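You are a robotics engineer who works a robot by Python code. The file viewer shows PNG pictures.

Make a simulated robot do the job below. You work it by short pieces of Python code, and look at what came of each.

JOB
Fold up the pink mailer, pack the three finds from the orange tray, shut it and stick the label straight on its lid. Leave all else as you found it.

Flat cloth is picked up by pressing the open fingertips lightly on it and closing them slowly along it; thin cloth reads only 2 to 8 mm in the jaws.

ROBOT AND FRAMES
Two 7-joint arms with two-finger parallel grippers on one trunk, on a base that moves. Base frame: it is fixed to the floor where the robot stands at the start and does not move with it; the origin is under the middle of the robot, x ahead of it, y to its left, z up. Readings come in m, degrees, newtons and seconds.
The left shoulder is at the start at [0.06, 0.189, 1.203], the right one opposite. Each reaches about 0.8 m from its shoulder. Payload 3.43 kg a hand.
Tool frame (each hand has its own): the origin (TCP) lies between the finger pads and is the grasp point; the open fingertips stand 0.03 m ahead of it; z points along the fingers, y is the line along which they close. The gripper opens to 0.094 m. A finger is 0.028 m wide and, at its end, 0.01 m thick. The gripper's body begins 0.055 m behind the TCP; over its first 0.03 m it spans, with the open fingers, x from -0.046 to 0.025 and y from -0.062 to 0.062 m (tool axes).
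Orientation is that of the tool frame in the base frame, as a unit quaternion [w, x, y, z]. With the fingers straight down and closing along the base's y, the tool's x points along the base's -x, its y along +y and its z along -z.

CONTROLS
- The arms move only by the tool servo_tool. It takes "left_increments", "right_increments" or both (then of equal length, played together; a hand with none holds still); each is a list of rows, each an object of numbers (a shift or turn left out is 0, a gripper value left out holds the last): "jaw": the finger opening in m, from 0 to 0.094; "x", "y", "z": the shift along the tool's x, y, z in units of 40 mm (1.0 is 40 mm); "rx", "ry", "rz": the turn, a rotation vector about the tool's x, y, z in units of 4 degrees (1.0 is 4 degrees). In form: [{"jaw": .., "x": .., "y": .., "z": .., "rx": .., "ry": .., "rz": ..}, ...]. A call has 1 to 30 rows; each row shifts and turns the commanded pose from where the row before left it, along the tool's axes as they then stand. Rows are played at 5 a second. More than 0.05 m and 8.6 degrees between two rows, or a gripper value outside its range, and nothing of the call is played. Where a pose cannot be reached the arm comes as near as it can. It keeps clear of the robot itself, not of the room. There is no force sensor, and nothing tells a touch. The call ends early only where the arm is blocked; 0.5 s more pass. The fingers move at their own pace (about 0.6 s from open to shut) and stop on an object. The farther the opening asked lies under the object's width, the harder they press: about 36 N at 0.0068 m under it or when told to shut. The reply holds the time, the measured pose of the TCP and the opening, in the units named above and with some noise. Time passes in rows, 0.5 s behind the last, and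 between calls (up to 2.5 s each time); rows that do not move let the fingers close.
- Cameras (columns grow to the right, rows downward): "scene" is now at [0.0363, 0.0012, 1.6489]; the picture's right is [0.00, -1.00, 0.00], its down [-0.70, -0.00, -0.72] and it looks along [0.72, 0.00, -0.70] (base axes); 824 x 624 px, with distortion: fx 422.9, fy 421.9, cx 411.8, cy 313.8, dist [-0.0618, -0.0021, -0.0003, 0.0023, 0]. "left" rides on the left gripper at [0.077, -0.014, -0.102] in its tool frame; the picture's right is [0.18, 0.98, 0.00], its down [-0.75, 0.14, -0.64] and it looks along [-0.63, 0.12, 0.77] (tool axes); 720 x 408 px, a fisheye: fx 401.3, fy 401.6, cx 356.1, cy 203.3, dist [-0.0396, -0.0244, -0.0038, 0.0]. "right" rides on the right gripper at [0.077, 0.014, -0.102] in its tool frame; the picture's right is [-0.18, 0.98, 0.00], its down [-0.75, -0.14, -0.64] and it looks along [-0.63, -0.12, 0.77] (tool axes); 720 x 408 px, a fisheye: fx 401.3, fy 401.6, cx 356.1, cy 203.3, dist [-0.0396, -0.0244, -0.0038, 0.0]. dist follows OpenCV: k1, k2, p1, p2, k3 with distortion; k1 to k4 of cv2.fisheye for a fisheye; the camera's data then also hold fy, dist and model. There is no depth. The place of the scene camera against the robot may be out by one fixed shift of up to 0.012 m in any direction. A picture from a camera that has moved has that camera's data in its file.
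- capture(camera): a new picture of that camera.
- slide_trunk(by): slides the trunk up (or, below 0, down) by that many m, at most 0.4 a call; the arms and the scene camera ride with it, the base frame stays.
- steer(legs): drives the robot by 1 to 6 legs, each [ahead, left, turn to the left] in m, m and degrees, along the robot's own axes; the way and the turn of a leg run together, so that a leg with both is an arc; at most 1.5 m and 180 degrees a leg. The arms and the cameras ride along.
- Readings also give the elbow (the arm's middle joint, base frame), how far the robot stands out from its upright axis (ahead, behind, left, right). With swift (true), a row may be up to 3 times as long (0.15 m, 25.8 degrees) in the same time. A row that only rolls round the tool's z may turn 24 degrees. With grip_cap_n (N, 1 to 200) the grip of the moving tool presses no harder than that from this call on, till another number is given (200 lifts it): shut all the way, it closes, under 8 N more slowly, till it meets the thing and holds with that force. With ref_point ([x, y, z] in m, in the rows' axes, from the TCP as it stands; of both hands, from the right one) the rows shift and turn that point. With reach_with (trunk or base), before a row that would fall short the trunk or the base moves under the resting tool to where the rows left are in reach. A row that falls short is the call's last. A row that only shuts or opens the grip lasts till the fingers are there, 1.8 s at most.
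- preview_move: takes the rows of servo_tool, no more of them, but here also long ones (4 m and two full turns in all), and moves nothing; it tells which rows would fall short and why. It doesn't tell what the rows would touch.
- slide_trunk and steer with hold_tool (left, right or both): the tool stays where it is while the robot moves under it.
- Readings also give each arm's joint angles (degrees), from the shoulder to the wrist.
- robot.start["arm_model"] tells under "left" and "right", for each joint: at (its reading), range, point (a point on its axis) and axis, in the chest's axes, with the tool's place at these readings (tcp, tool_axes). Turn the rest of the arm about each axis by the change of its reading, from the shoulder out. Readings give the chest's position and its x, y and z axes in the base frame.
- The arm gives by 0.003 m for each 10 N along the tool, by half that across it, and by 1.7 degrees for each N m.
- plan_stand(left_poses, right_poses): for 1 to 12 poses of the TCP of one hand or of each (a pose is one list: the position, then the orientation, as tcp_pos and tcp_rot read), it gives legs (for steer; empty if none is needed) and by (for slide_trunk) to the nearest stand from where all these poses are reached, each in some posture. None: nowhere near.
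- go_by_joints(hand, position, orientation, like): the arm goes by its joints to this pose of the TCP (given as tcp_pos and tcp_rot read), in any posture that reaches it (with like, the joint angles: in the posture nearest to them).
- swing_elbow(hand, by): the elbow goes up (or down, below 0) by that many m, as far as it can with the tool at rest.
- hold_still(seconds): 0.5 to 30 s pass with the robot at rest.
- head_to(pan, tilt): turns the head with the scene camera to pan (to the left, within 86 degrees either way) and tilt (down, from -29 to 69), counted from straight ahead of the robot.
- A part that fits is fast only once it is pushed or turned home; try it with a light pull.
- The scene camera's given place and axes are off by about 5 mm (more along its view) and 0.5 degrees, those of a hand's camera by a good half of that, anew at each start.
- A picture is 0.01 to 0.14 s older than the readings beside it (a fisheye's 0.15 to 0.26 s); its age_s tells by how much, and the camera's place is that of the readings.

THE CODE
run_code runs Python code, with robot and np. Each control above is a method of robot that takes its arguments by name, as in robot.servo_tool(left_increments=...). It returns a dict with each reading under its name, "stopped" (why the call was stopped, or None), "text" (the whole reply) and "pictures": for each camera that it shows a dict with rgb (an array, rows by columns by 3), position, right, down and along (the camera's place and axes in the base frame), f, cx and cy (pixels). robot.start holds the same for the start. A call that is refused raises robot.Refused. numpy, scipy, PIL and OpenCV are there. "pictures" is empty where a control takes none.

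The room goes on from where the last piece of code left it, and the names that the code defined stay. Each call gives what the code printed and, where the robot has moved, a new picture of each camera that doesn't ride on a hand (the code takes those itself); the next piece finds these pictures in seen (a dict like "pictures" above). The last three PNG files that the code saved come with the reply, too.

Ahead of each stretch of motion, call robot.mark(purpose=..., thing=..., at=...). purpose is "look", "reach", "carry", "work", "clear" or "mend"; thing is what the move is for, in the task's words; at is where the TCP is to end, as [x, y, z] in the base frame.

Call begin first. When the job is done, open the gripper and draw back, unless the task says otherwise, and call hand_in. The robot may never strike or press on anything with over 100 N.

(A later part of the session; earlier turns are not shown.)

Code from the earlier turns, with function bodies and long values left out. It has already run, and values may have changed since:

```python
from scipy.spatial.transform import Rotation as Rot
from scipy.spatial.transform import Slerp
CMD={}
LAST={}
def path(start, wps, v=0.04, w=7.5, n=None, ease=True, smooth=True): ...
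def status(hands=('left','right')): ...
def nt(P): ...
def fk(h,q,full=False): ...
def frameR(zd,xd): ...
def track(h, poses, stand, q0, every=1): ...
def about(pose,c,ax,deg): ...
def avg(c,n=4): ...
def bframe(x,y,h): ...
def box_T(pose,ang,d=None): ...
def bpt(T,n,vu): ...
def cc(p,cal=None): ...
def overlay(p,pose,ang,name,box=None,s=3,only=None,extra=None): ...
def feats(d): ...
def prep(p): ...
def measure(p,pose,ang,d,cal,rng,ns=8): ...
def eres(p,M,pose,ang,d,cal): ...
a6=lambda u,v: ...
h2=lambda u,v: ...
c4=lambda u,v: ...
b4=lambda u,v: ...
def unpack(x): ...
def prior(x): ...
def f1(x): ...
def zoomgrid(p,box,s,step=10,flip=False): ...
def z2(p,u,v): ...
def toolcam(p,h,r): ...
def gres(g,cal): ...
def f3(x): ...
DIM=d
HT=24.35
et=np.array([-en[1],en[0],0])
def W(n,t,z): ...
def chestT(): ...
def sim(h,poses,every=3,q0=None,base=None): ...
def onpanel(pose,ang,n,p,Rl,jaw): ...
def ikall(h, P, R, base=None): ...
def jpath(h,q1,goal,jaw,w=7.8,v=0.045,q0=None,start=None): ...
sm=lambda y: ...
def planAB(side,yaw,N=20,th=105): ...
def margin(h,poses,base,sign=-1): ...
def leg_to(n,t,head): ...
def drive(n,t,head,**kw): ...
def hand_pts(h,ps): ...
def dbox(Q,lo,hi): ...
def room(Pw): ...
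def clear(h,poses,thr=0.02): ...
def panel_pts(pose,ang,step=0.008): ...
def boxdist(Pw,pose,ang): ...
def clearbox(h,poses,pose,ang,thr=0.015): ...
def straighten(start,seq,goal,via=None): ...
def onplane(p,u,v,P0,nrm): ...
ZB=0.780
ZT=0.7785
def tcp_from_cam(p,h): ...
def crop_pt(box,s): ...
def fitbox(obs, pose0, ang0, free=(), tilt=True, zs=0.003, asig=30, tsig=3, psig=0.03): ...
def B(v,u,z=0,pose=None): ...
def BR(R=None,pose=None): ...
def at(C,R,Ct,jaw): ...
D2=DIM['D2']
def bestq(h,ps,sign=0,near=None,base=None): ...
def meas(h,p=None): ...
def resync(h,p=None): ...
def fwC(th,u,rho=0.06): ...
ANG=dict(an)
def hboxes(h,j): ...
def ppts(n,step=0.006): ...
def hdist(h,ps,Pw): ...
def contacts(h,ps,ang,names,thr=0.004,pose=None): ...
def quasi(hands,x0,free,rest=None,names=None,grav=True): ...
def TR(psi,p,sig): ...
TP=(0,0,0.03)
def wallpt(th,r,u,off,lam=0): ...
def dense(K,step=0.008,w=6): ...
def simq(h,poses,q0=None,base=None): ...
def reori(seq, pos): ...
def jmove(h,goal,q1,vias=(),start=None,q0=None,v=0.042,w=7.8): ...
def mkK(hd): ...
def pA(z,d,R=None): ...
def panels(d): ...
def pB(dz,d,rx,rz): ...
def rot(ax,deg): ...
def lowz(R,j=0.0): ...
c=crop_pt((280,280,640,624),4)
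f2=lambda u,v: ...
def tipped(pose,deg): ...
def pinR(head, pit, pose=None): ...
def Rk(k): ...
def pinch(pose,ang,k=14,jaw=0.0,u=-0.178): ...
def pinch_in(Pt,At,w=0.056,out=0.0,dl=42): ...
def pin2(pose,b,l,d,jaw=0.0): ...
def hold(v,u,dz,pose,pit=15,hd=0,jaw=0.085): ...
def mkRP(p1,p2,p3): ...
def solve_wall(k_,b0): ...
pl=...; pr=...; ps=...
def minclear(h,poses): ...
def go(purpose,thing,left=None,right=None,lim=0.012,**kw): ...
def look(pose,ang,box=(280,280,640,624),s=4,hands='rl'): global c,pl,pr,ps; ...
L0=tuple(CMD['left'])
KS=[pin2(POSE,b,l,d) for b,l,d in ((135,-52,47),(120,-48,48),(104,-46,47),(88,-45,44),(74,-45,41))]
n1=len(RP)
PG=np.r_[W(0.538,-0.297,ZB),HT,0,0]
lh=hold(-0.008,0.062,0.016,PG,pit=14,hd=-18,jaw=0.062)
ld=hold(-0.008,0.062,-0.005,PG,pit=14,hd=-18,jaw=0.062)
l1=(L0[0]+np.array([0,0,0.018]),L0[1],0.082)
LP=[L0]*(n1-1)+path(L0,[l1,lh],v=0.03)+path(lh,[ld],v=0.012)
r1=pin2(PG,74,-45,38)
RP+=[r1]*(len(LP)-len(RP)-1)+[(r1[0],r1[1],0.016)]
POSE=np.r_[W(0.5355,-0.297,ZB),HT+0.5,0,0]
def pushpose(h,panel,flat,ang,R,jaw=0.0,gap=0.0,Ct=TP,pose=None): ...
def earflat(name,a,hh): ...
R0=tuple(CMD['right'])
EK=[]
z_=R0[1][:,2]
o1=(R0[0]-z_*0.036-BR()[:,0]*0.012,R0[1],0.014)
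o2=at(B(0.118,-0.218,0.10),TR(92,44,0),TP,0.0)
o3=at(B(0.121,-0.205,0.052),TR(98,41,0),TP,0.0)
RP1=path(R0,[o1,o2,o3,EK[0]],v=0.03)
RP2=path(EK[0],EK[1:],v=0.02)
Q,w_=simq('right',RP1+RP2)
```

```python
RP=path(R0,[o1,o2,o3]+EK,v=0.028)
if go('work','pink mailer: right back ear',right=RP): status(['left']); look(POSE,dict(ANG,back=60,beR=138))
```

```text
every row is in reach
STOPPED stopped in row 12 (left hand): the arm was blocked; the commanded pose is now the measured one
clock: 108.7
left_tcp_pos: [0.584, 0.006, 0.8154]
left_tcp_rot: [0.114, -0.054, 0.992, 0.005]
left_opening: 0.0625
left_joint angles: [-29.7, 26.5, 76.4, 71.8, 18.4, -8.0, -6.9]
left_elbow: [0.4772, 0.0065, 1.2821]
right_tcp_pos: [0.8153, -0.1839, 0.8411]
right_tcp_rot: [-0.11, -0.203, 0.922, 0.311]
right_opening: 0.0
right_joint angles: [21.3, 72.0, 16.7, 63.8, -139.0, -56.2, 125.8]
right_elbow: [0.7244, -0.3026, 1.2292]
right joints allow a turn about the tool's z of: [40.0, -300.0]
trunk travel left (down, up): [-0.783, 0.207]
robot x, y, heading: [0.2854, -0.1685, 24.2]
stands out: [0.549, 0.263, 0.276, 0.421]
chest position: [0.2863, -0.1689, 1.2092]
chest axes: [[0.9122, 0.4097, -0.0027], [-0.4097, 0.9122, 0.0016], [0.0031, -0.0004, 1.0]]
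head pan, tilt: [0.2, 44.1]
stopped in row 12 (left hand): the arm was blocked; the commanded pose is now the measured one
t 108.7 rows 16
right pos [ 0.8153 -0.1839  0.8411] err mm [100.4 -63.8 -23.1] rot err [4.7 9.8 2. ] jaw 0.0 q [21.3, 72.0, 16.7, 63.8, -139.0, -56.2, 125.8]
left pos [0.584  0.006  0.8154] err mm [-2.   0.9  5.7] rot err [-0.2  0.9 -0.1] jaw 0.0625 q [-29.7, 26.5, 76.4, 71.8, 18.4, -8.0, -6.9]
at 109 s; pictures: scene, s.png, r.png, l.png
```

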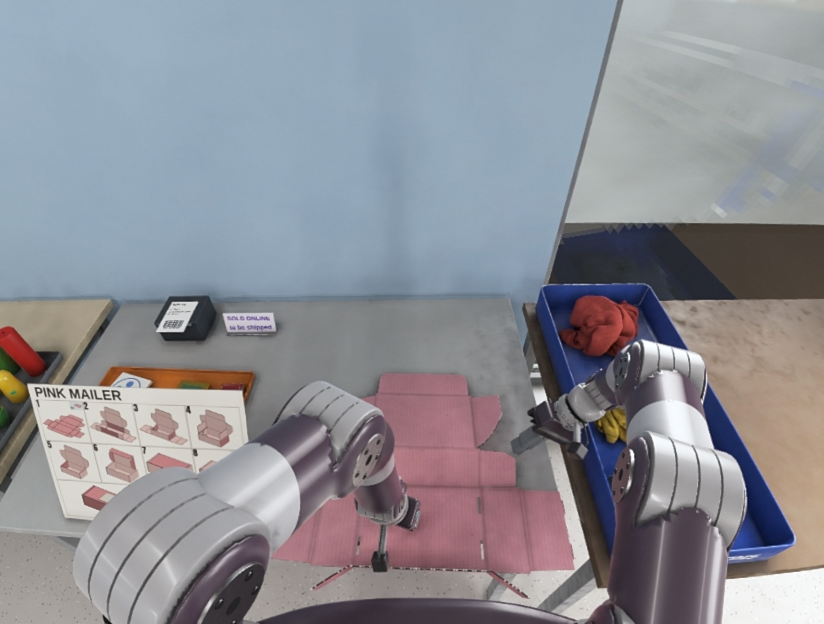

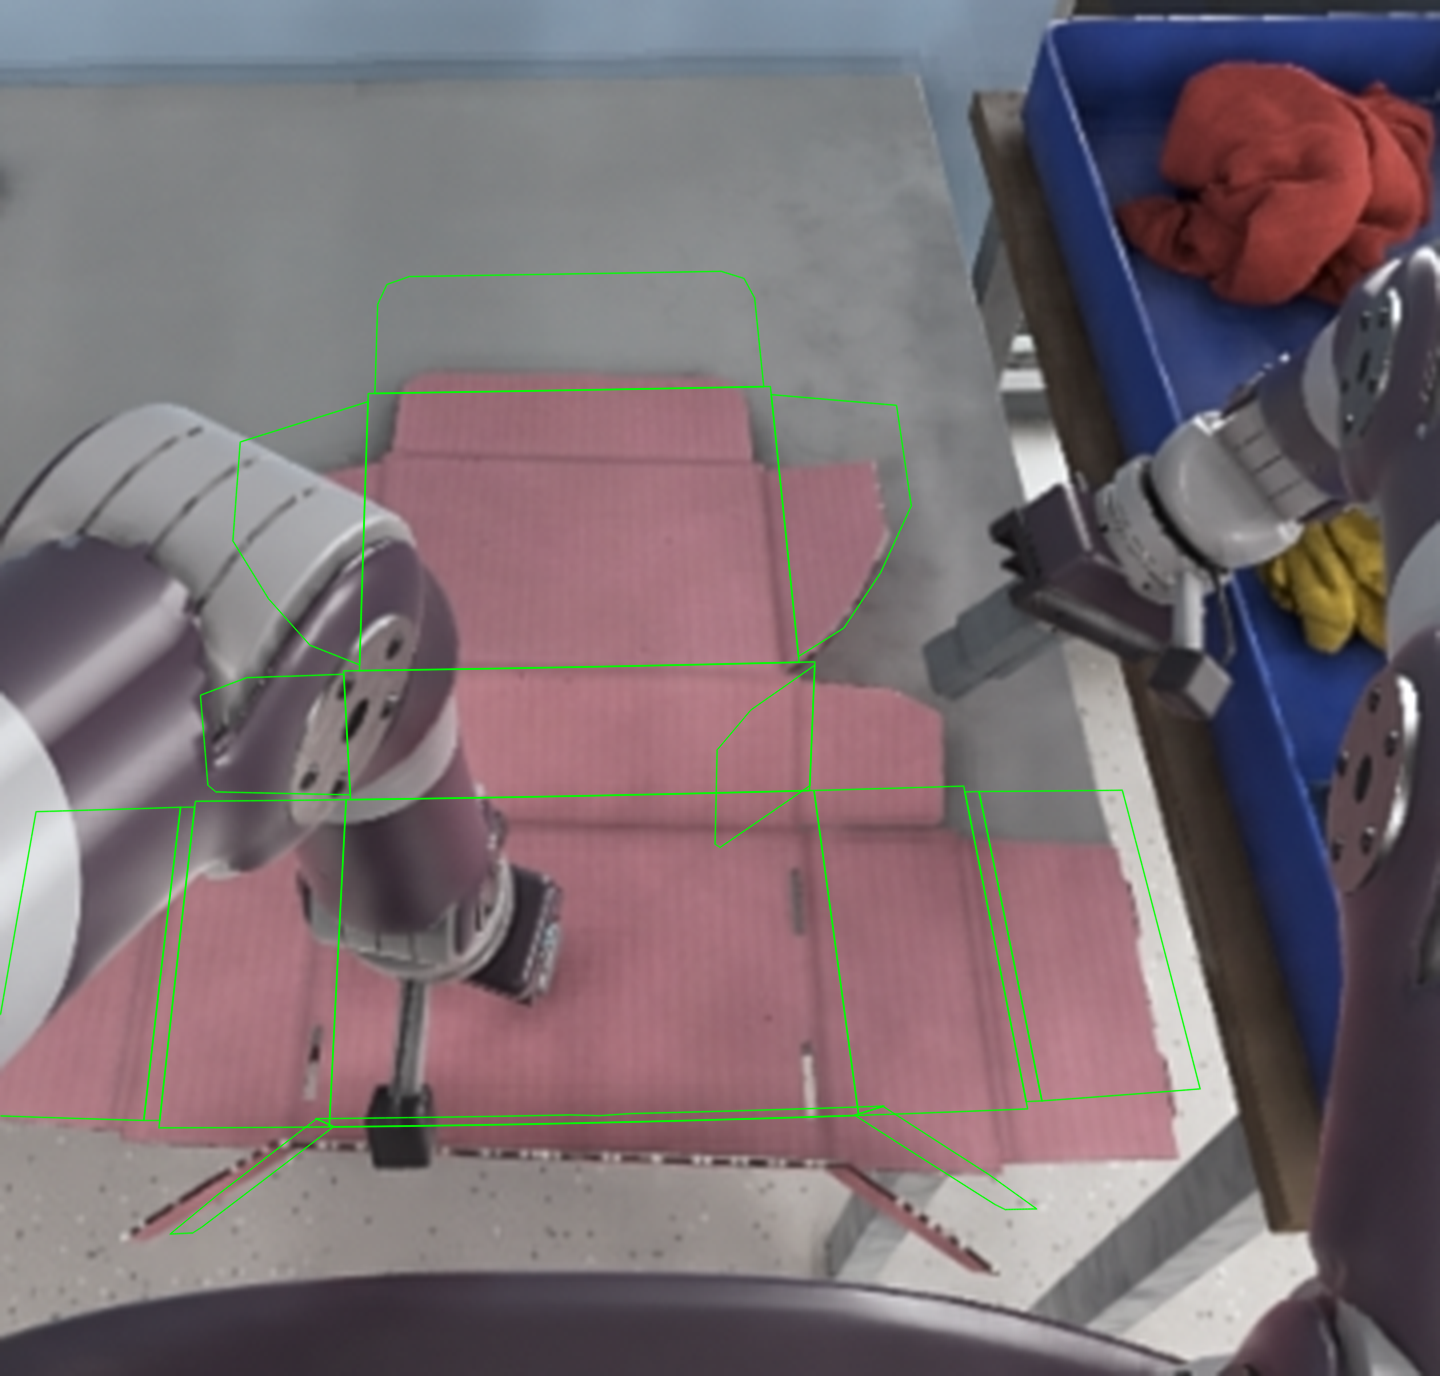

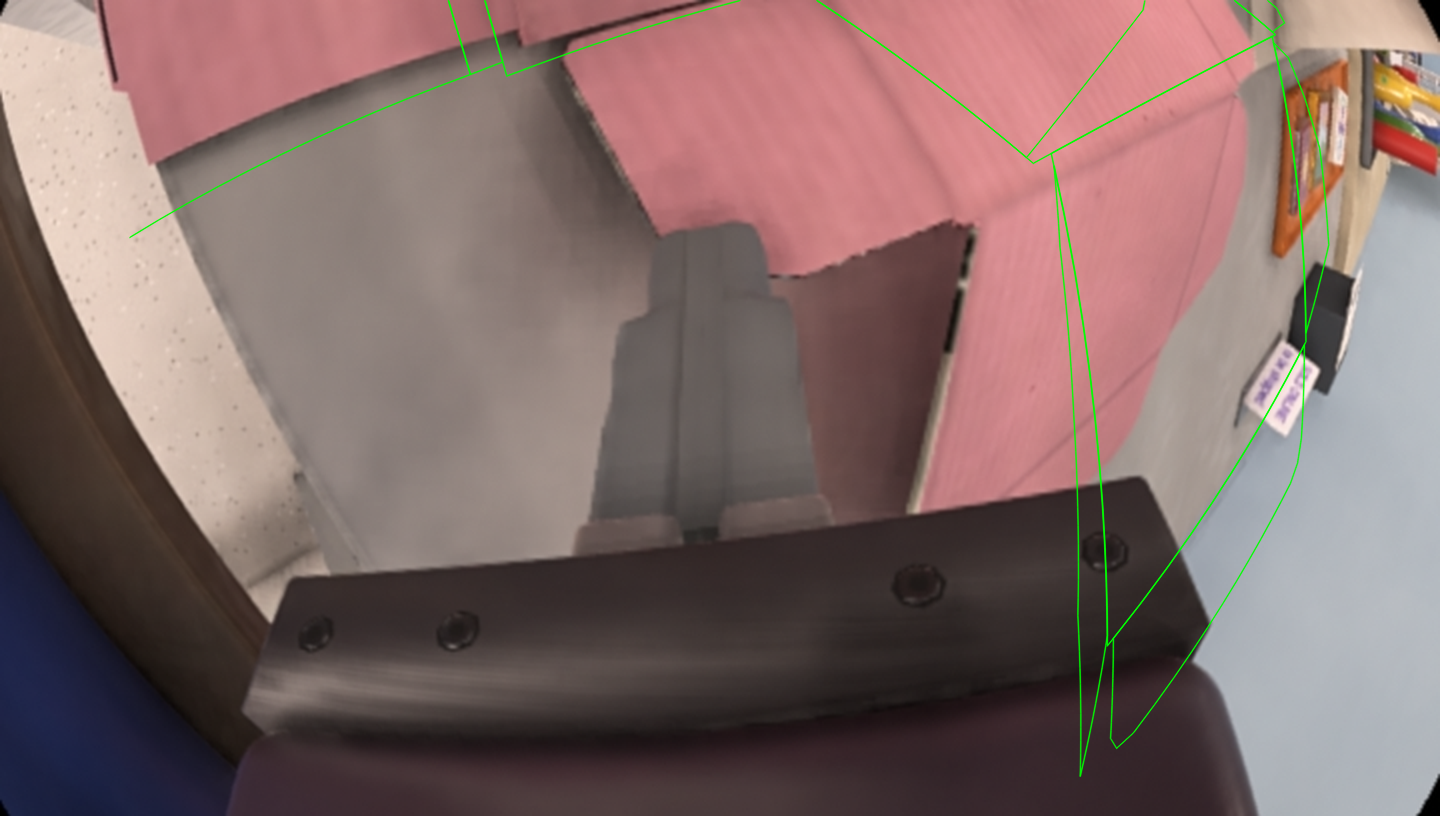

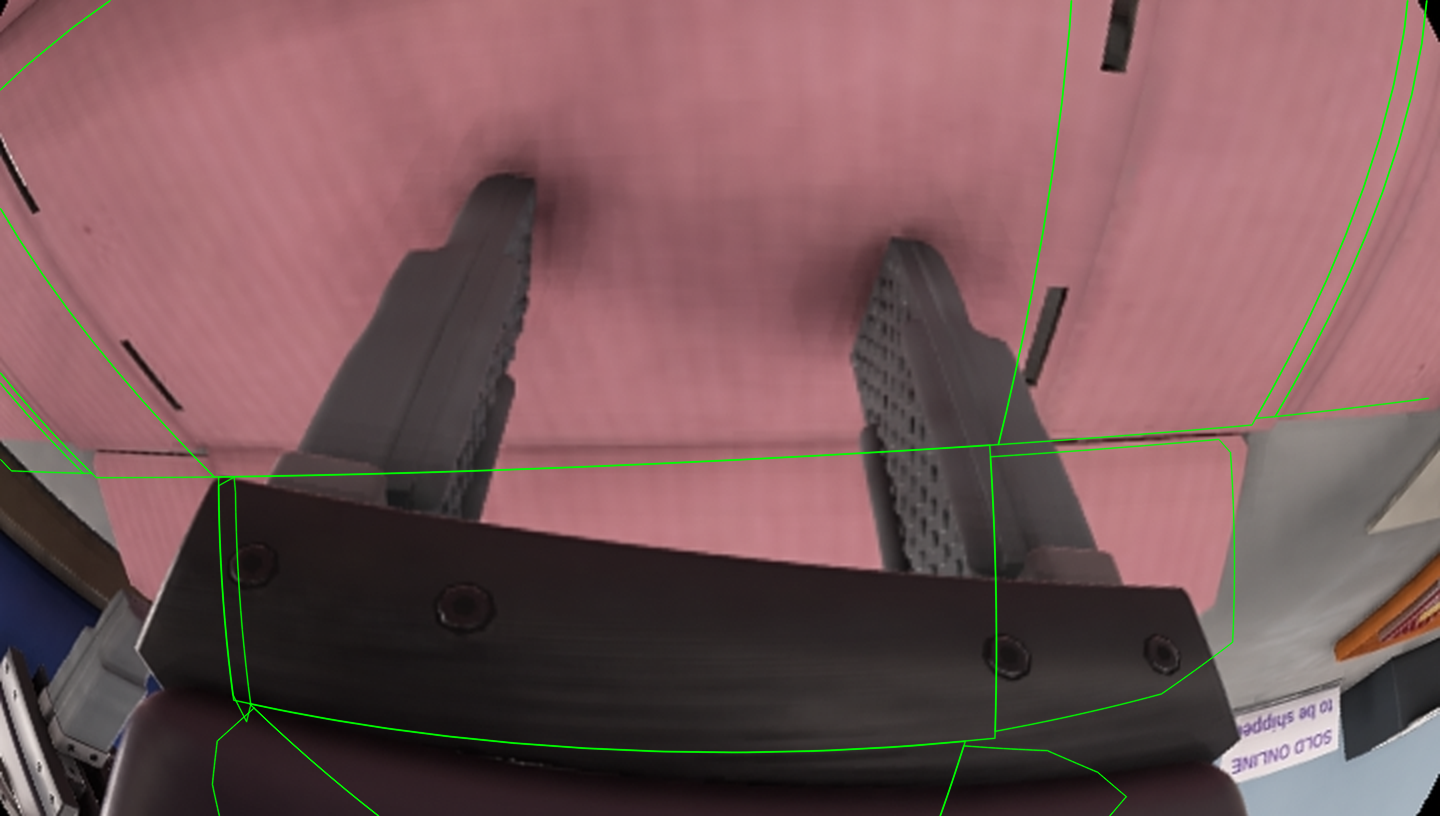

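```python
resync('left',pl); resync('right',pr); R0=tuple(CMD['right']); L0=tuple(CMD['left'])
obs=[(ps,'inR',2,c(1118,844)),(ps,'inR',1,c(1176,1158)),(ps,'lid',2,c(764,464)),(ps,'dustR',4,c(875,461)),(ps,'dustR',3,c(889,536)),(ps,'beR',3,c(942,713)),(ps,'outR',2,c(965,830)),(ps,'outR',1,c(1003,1172)),(ps,'outL',1,c(124,1138)),
(ps,'front',5,c(848,1165)),(ps,'front',1,c(275,1145)),(ps,'tuck',0,c(394,454)),(ps,'tuck',('l',3,4),c(560,373)),(pr,'lid',3,h2(972,226)),(pr,'inR',2,h2(152,163)),(pr,'beR',4,h2(790,277)),(pr,'beR',2,h2(563,55)),(pl,'beR',1,h2(97,450)),(pl,'beL',1,h2(1240,435)),(pl,'floor',('l',1,2),h2(700,447))]
P9,A9=fitbox(obs,np.r_[W(0.52,-0.283,ZB),HT-3],dict(ANG,back=40),free=['front','back','lid','dustR','beR','tuck'],tilt=False,zs=0.001)
print(contacts('right',R0,A9,['back','beR','dustR','lid'],0.03,pose=P9))
P_,T_=box_T(P9,A9); print(nt(bpt(T_,'tuck',P_['tuck'][3][3])[0]),nt(bpt(T_,'lid',P_['lid'][3][2])[0]),nt(bpt(T_,'inL',P_['inL'][3])[2]))
overlay(pr,P9,A9,'r.png',None,2); overlay(ps,P9,A9,'s.png',(280,280,640,624),4)
```

```text
[[-1.8, -7.8], [0.3, -10.2], [-4.1, -1.4], [-1.7, 1.4], [-1.3, -0.6], [-3.1, -7.8], [-3.7, -6.6], [-0.5, -10.3], [1.7, -5.3], [1.4, -1.4], [1.3, 1.4], [-1.9, 0.1], [-0.0, 0.0], [-1.4, -9.7], [-3.6, -1.9], [0.3, -1.9], [-0.6, -0.2], [10.8, 6.3], [-3.9, -0.1], [4.4, 0.0]]
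nt [ 0.5332 -0.2859  0.779 ] skew -1.4 tilt [-0.  0.] {'front': (67.8, 1.0), 'back': (29.5, 0.8), 'lid': (-44.1, 1.1), 'dustR': (15.4, 1.9), 'beR': (-4.8, 0.9), 'tuck': (5.4, 3.0)}
{'beR:tip': 10.2}
[ 0.9068 -0.204   0.7662] [ 0.8284 -0.4063  0.7781] [ 0.6148 -0.0008  0.779 ]
at 109 s; pictures: r.png, s.png
```

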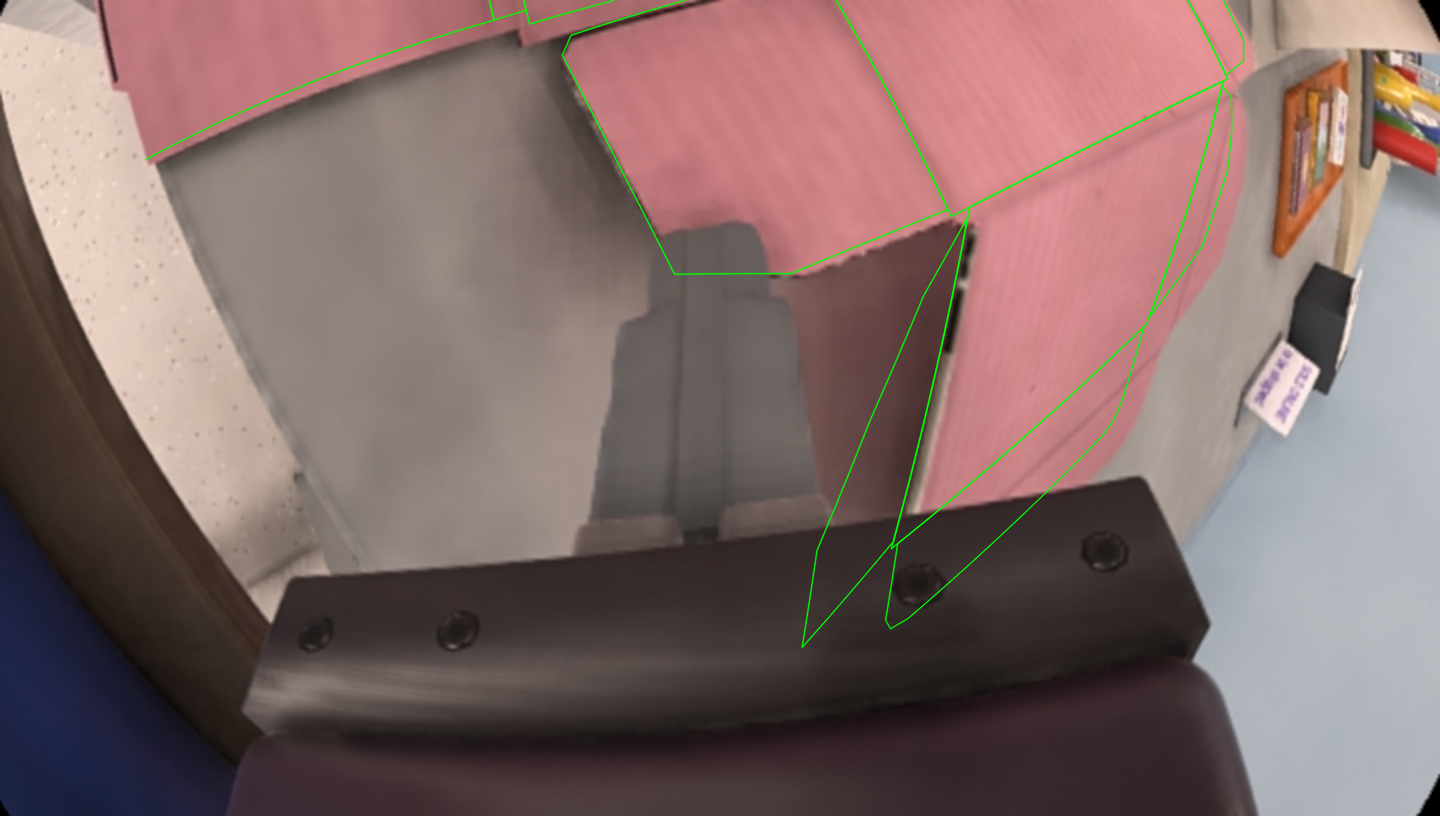

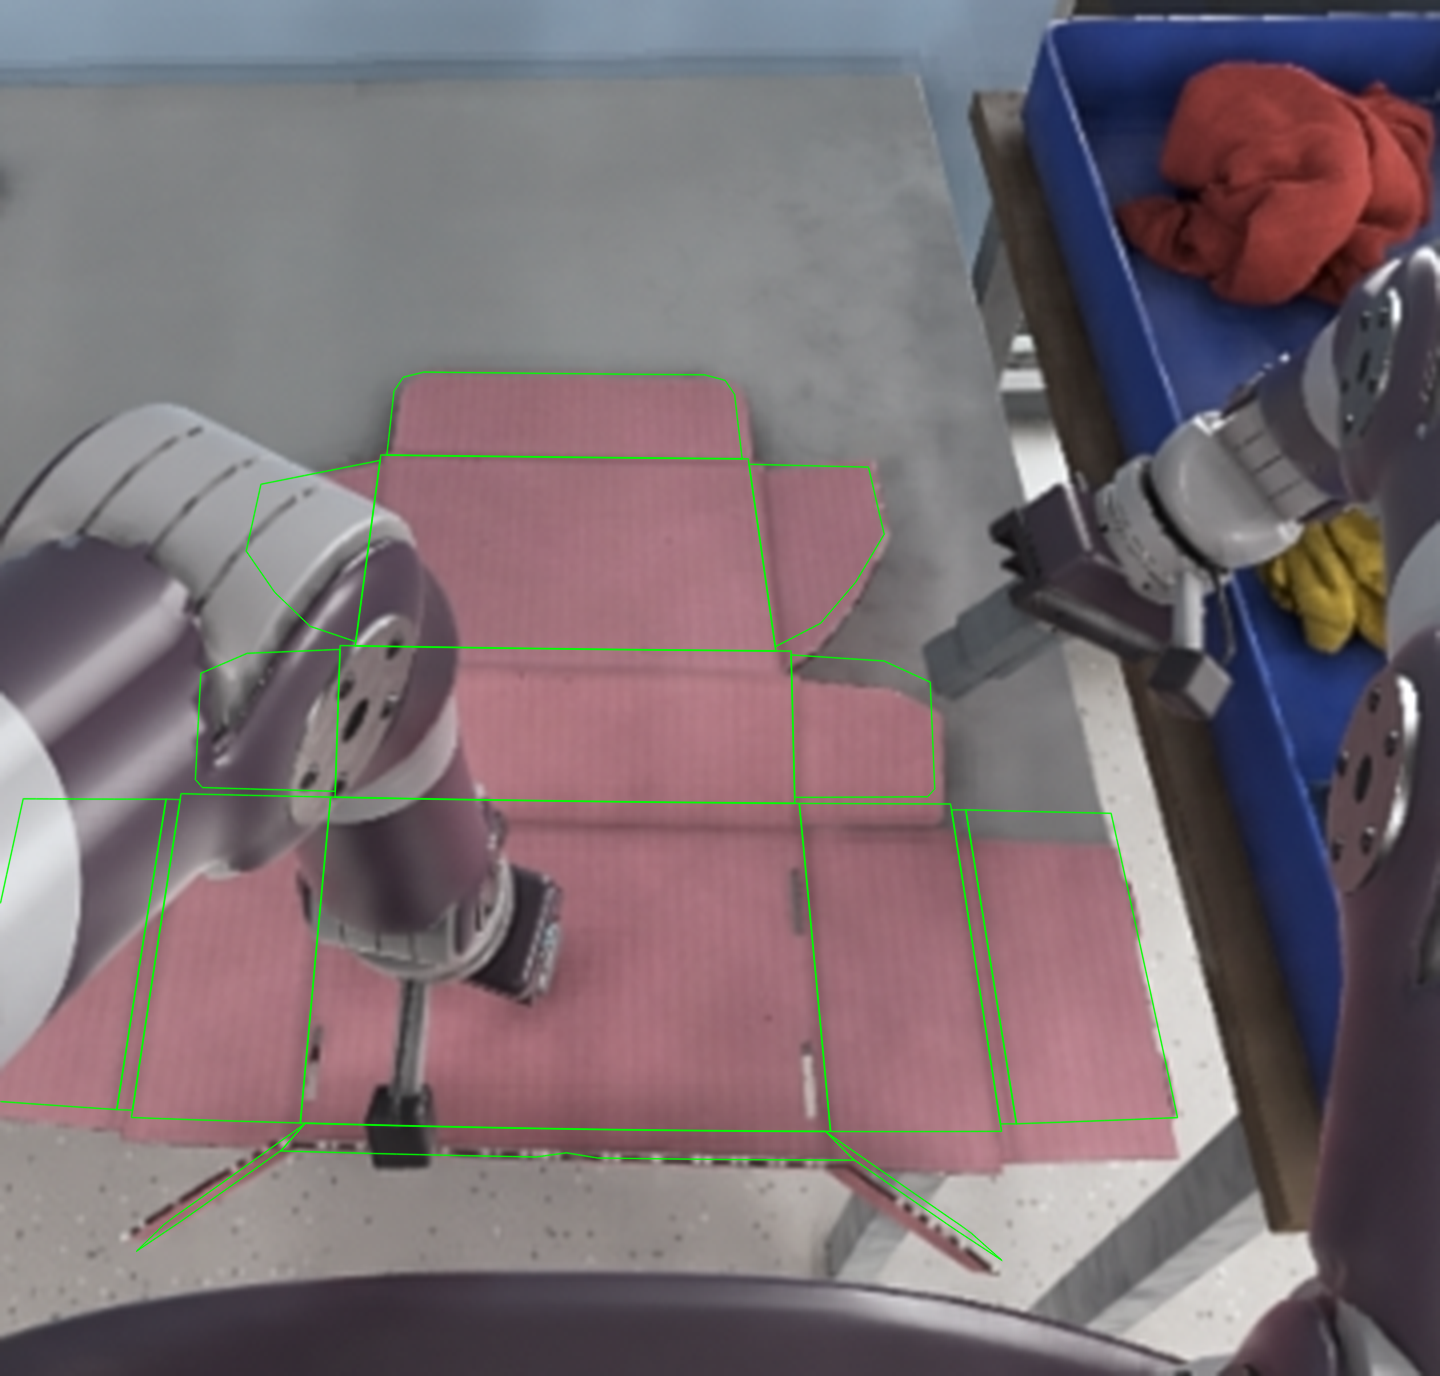

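```python
ps2,pl2,pr2=avg('scene'),avg('left'),avg('right')
for a,b in ((ps,ps2),(pl,pl2),(pr,pr2)): print(np.abs(a['rgb'].astype(int)-b['rgb']).mean(),a['position'],b['position'])
print(meas('right',pr2)[0],LAST['right_tcp_pos'],meas('left',pl2)[0],LAST['left_tcp_pos'])
obs_s=[o for o in obs if o[0] is ps]; obs_l=[o for o in obs if o[0] is pl]; obs_r=[o for o in obs if o[0] is pr]
P9,A9=fitbox(obs_s+obs_l,np.r_[W(0.52,-0.283,ZB),HT-3],dict(ANG,back=40),free=['front','back','lid','dustR','tuck'],tilt=False,zs=0.001)
overlay(pr2,P9,A9,'r.png',None,2); overlay(ps2,P9,A9,'s.png',(280,280,640,624),4); overlay(pl2,P9,A9,'l.png',None,2)
```

```text
0.4285491089951041 [ 0.3172 -0.1552  1.6556] [ 0.3172 -0.1552  1.6556]
7.566809640522876 [ 0.4889 -0.0187  0.8978] [ 0.4889 -0.0187  0.8978]
2.3548361474219317 [ 0.7754 -0.2618  0.9356] [ 0.7754 -0.2618  0.9356]
[ 0.8148 -0.1835  0.8416] [0.8153, -0.1839, 0.8411] [0.5849 0.0056 0.8158] [0.584, 0.006, 0.8154]
[[0.5, -0.3], [1.1, -0.7], [-0.5, 0.3], [0.8, -0.0], [0.7, -0.8], [0.1, -1.8], [-2.1, -0.2], [-0.6, -1.9], [-0.7, -2.8], [-0.1, 0.6], [-1.1, -0.7], [-0.2, -0.0], [-0.0, 0.0], [-3.2, 0.1], [-0.0, -0.7], [-1.2, 0.0]]
nt [ 0.5231 -0.2843  0.7818] skew -2.9 tilt [-0.  0.] {'front': (74.6, 0.7), 'back': (35.3, 3.8), 'lid': (-47.6, 3.8), 'dustR': (27.7, 1.6), 'tuck': (3.7, 2.7)}
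at 109 s; pictures: r.png, s.png, l.png
```

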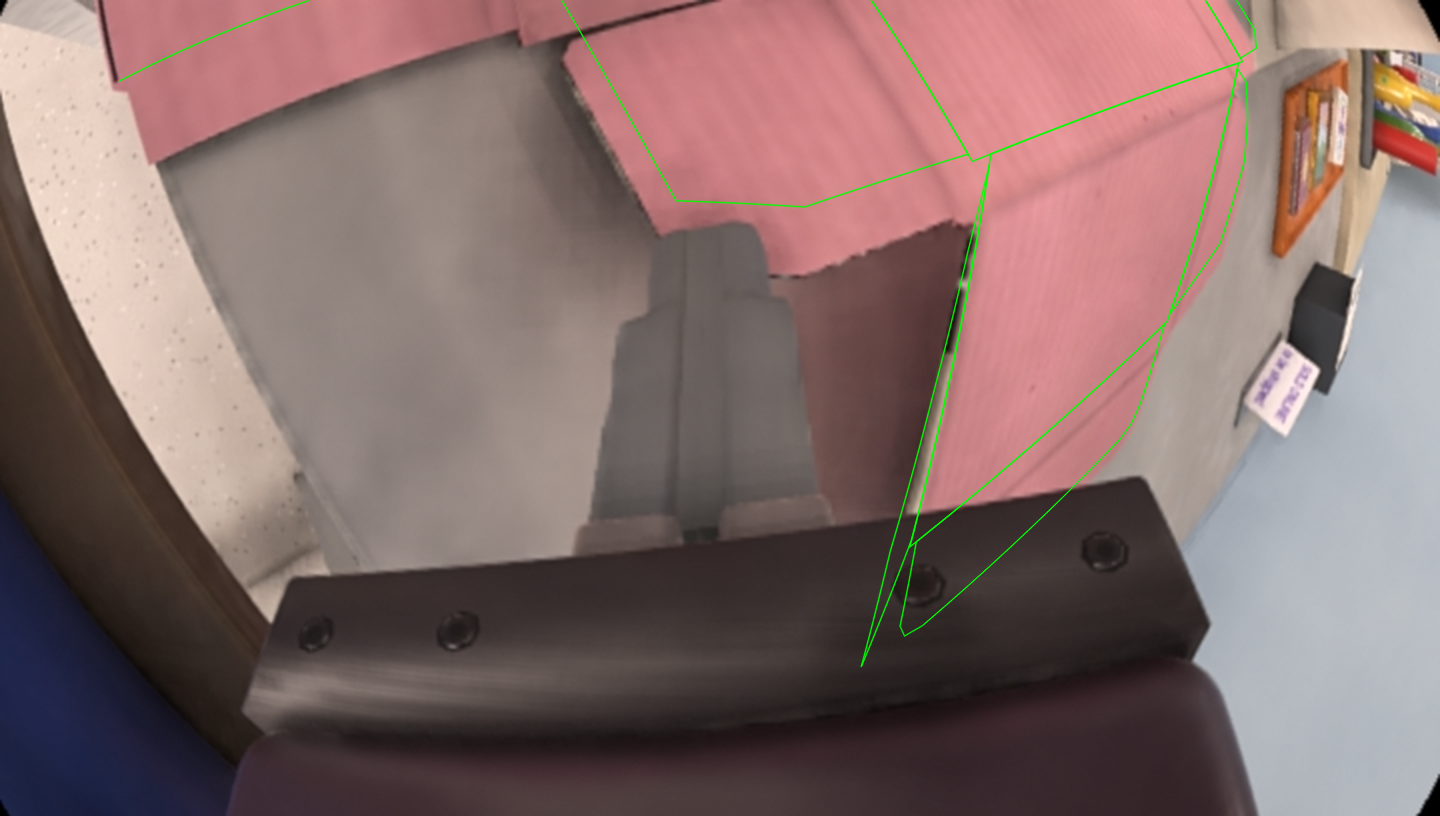

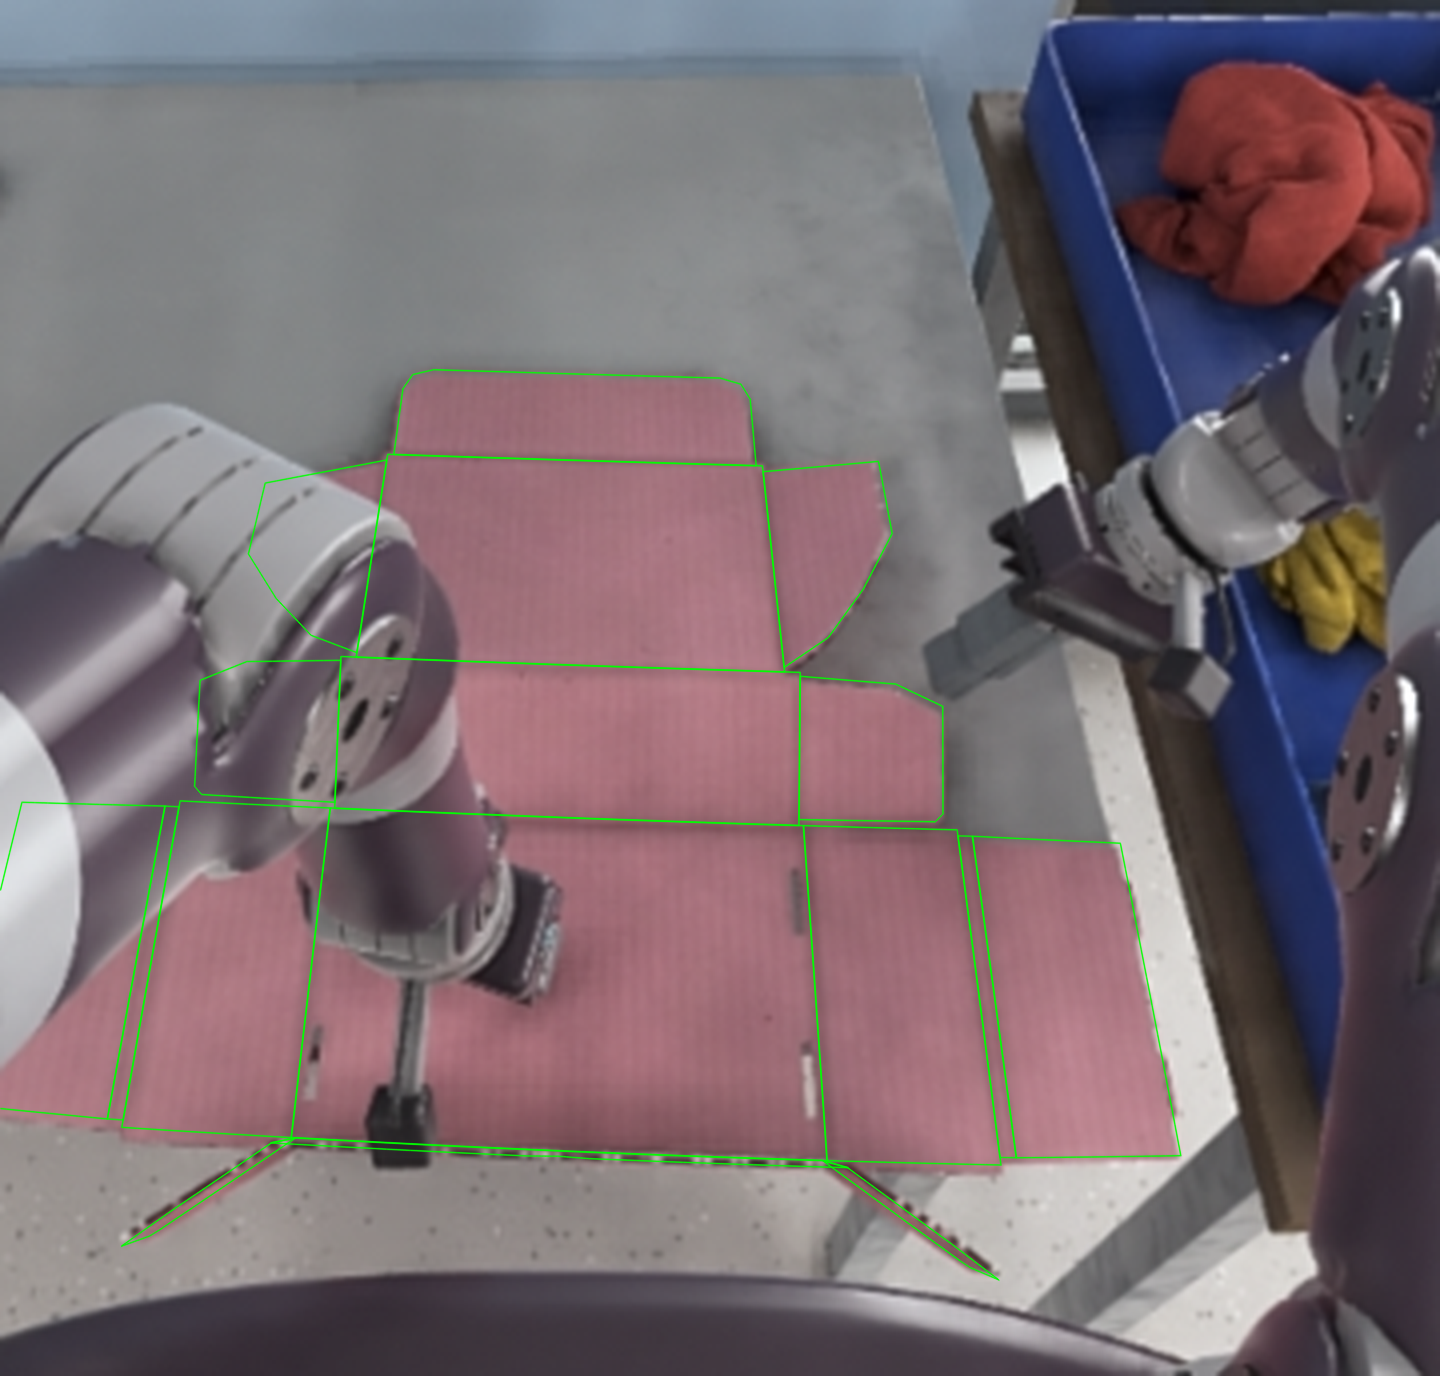

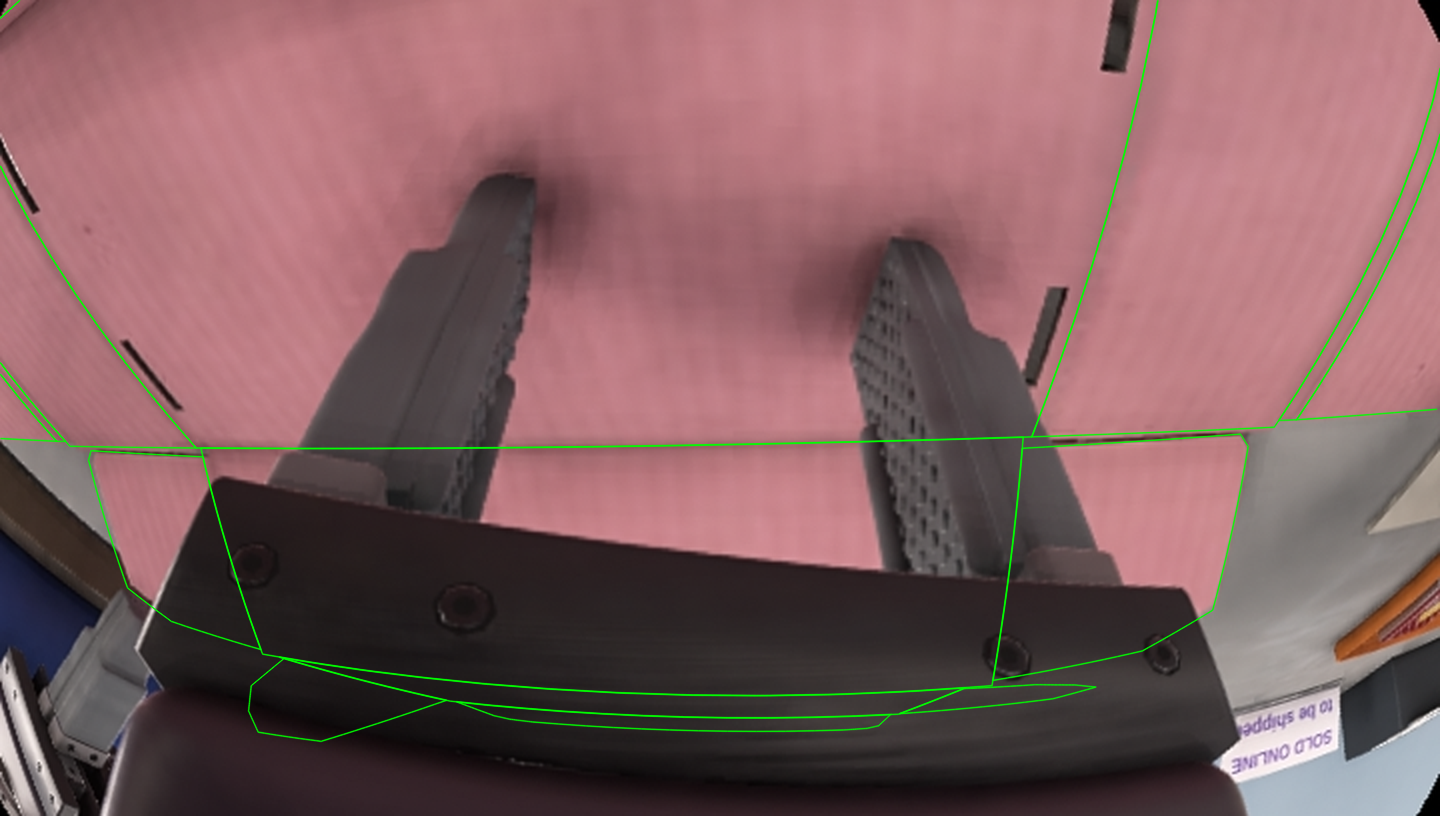

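```python
POSE=np.r_[W(0.5225,-0.2843,ZB),HT-2.9,0,0]; ANG.update(back=35.3,lid=-47.6,dustR=28,front=76,beR=-3,beL=-3)
R0=tuple(CMD['right']); L0=tuple(CMD['left'])
PV=0.236; GP=np.array([PV,-0.180,0]); GR=Rk(6)
qc=pin2(POSE,37,-45,40); print(np.round(bestq('right',qc,-1)))
P_,T_=box_T(POSE,ANG); E=bpt(T_,'dustR',[PV,-0.183])[0]
qb=at(E,qc[1],(0,-0.004,-0.003),0.034); qa=(qb[0]-qb[1][:,2]*0.042,qb[1],0.04)
m1=((R0[0]+qa[0])/2+np.array([0,0,0.006])-et*0.008,Slerp([0,1],Rot.from_matrix([R0[1],qa[1]]))(0.5).as_matrix(),0.02)
RP=path(R0,[m1,qa],v=0.03)
for p_ in RP: print(nt(p_[0]),round(p_[2],3),contacts('right',p_,ANG,['dustR','beR','lid'],0.012))
clear('right',RP,0.03)
if go('mend','pink mailer: right dust flap',right=RP): look(POSE,ANG,hands='r'); resync('right',pr)
```

```text
[  18.   82.   12.   49. -126.  -66.  135.]
[ 0.6793 -0.5069  0.8498] 0.007 {}
[ 0.7026 -0.5084  0.861 ] 0.02 {}
[ 0.7272 -0.5027  0.8673] 0.034 {}
[ 0.7387 -0.4975  0.8687] 0.04 {}
clear right {('bin', 'body'): (0.0194, 3)}
every row is in reach
t 110.5 rows 4
right pos [ 0.8802 -0.1497  0.87  ] err mm [ 2.1 -1.1  1.3] rot err [-0.3 -0.8 -0.2] jaw 0.0395 q [21.9, 83.1, 8.0, 49.2, -129.3, -69.0, 135.4]
at 111 s; pictures: scene, s.png, r.png
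```

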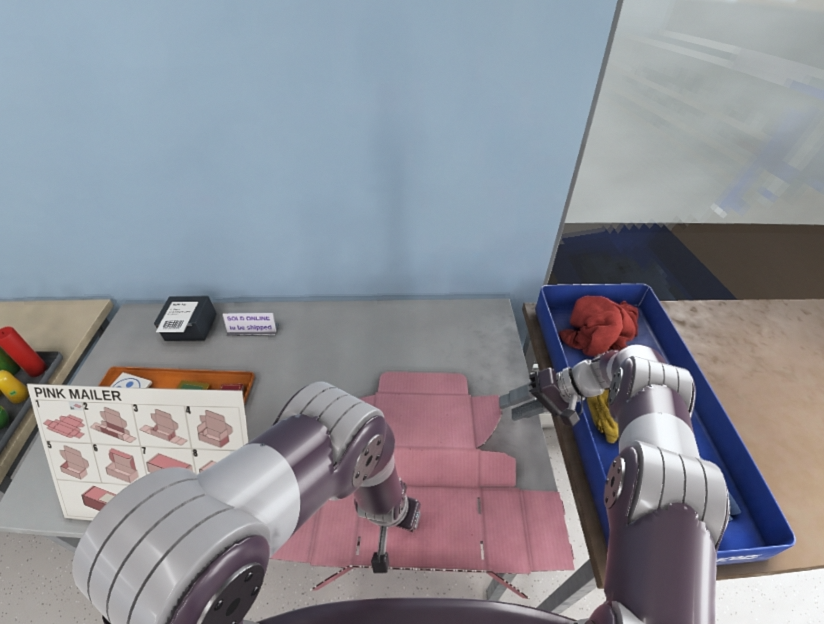

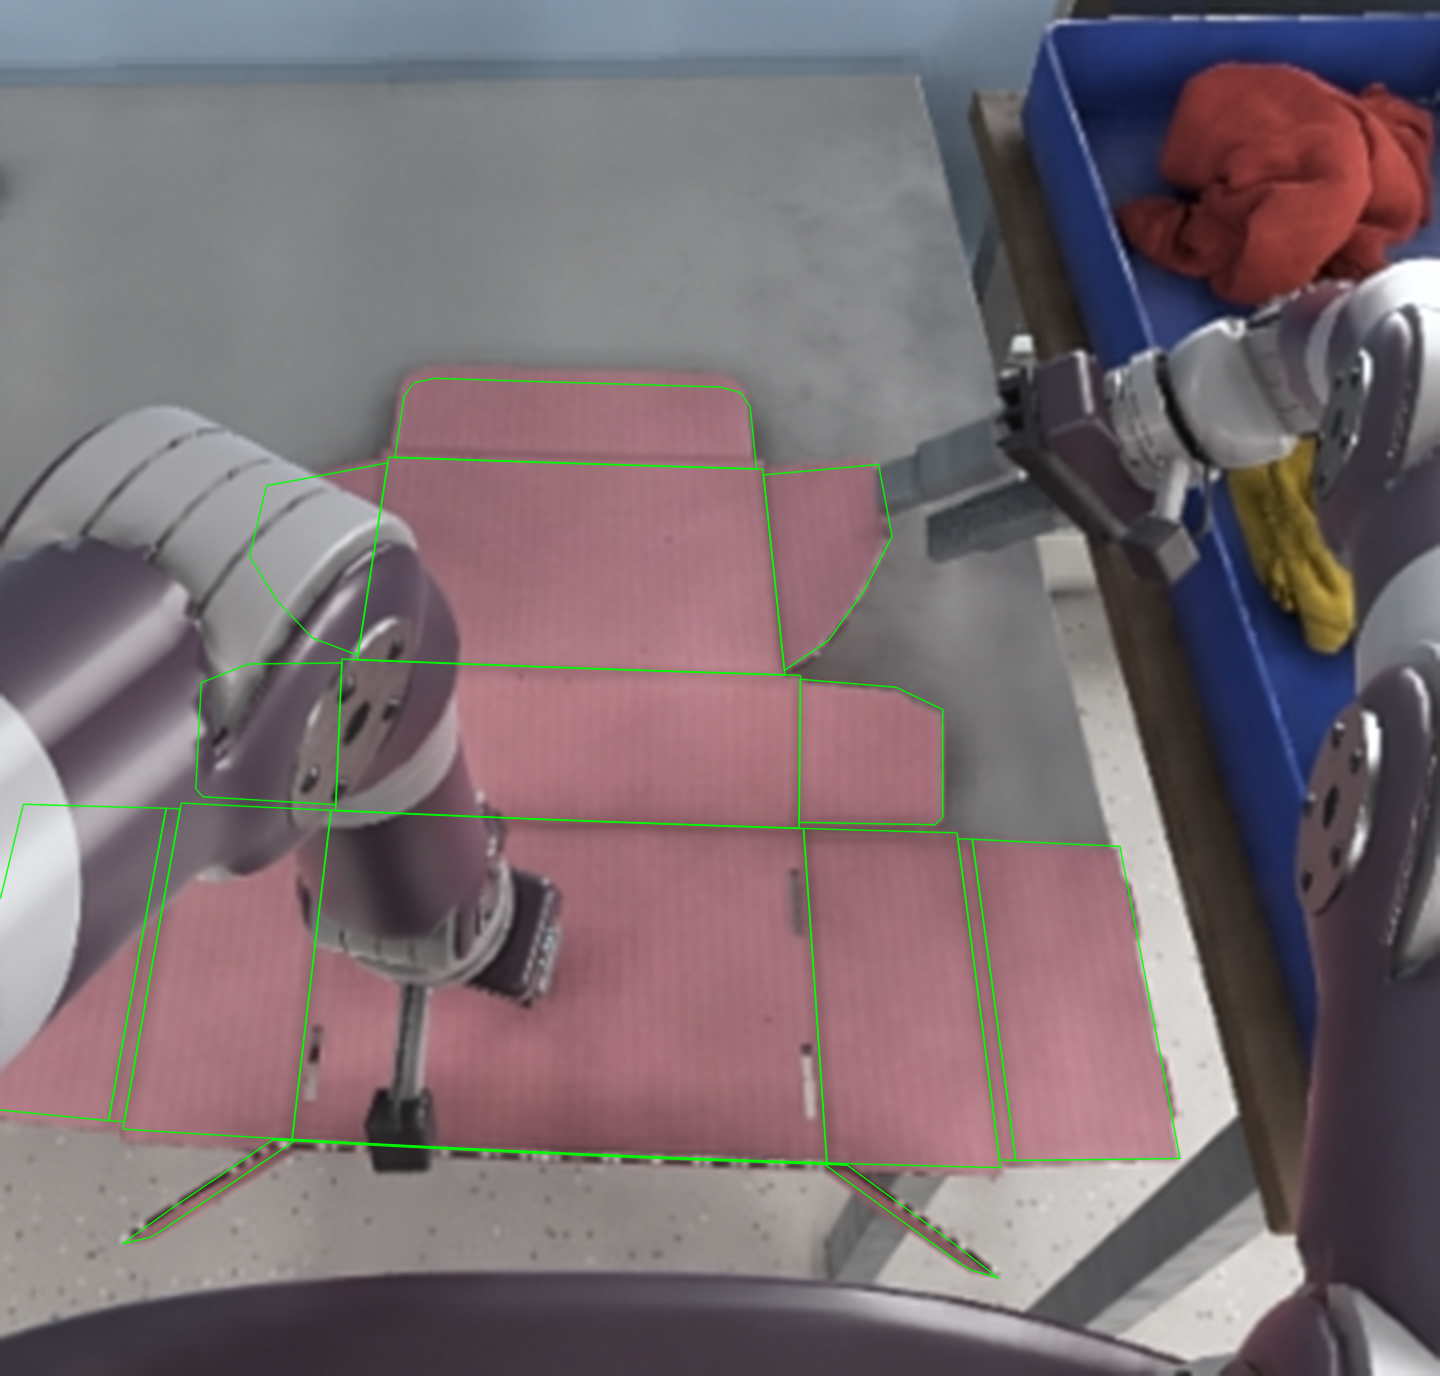

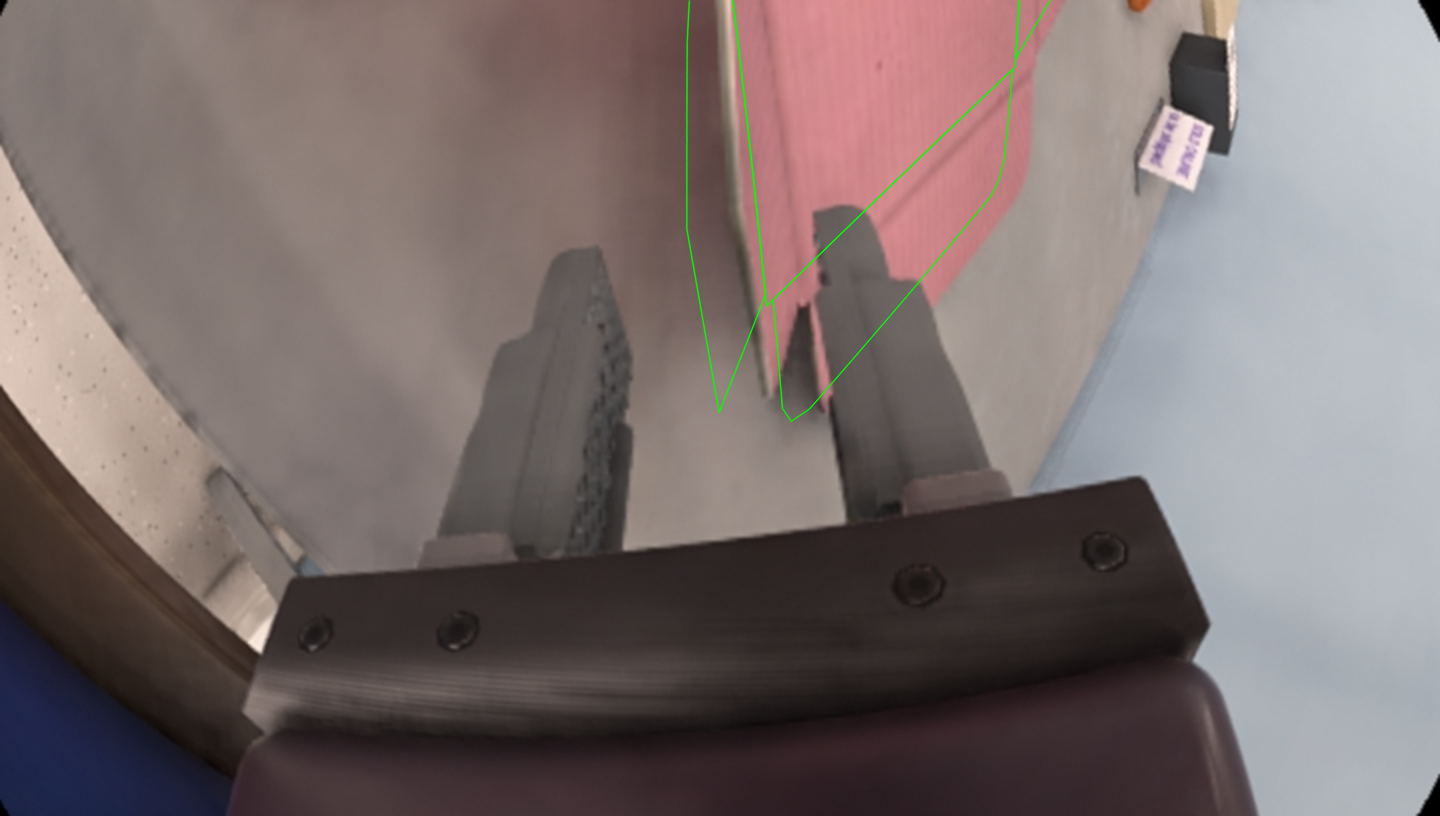

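```python
TE=[(W(0.4915,-0.574,ZT),W(1.18,-0.574,ZT)),(W(1.18,-0.574,ZT),W(1.18,0.62,ZT)),(W(0.4915,-0.574,ZT),W(0.4915,0.62,ZT)),(W(0.40,-0.608,0.793),W(1.15,-0.608,0.793))]
pr=avg('right'); print(pr.get('age_s'))
obs=[(ps,'inR',2,c(1118,844)),(ps,'inR',1,c(1176,1158)),(ps,'lid',2,c(764,462)),(ps,'dustR',4,c(875,459)),(ps,'beR',3,c(942,711)),(ps,'outR',2,c(960,830)),(ps,'outR',1,c(1003,1172)),(ps,'outL',1,c(124,1138)),
(ps,'front',5,c(848,1165)),(ps,'tuck',0,c(394,452)),(ps,'tuck',('l',3,4),c(560,370)),(pr,'dustR',4,h2(769,398)),(pr,'dustR',3,h2(735,210)),(pr,'dustR',5,h2(800,303)),(pr,'lid',('l',1,2),h2(940,172))]
P9,A9=fitbox(obs,POSE,ANG,free=['front','back','lid','dustR','tuck'],tilt=False,zs=0.001)
overlay(pr,P9,A9,'r.png',None,2,extra=TE); overlay(ps,P9,A9,'s.png',(280,280,640,624),4,extra=TE)
```

```text
0.229
[[0.2, 0.6], [1.1, 0.2], [-0.5, -1.2], [0.5, -1.5], [0.1, -0.0], [-1.1, 0.9], [-0.5, -0.8], [-0.5, -0.8], [0.1, -0.0], [-1.0, -1.3], [0.0, 0.0], [1.3, 6.5], [-1.0, -0.1], [-0.0, -3.5], [-2.2, 0.0]]
nt [ 0.5207 -0.2841  0.78  ] skew -2.6 tilt [-0. -0.] {'front': (76.7, 0.9), 'back': (38.0, 1.2), 'lid': (-46.2, 1.5), 'dustR': (30.9, 0.5), 'tuck': (-3.6, 2.1)}
at 111 s; pictures: r.png, s.png
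```

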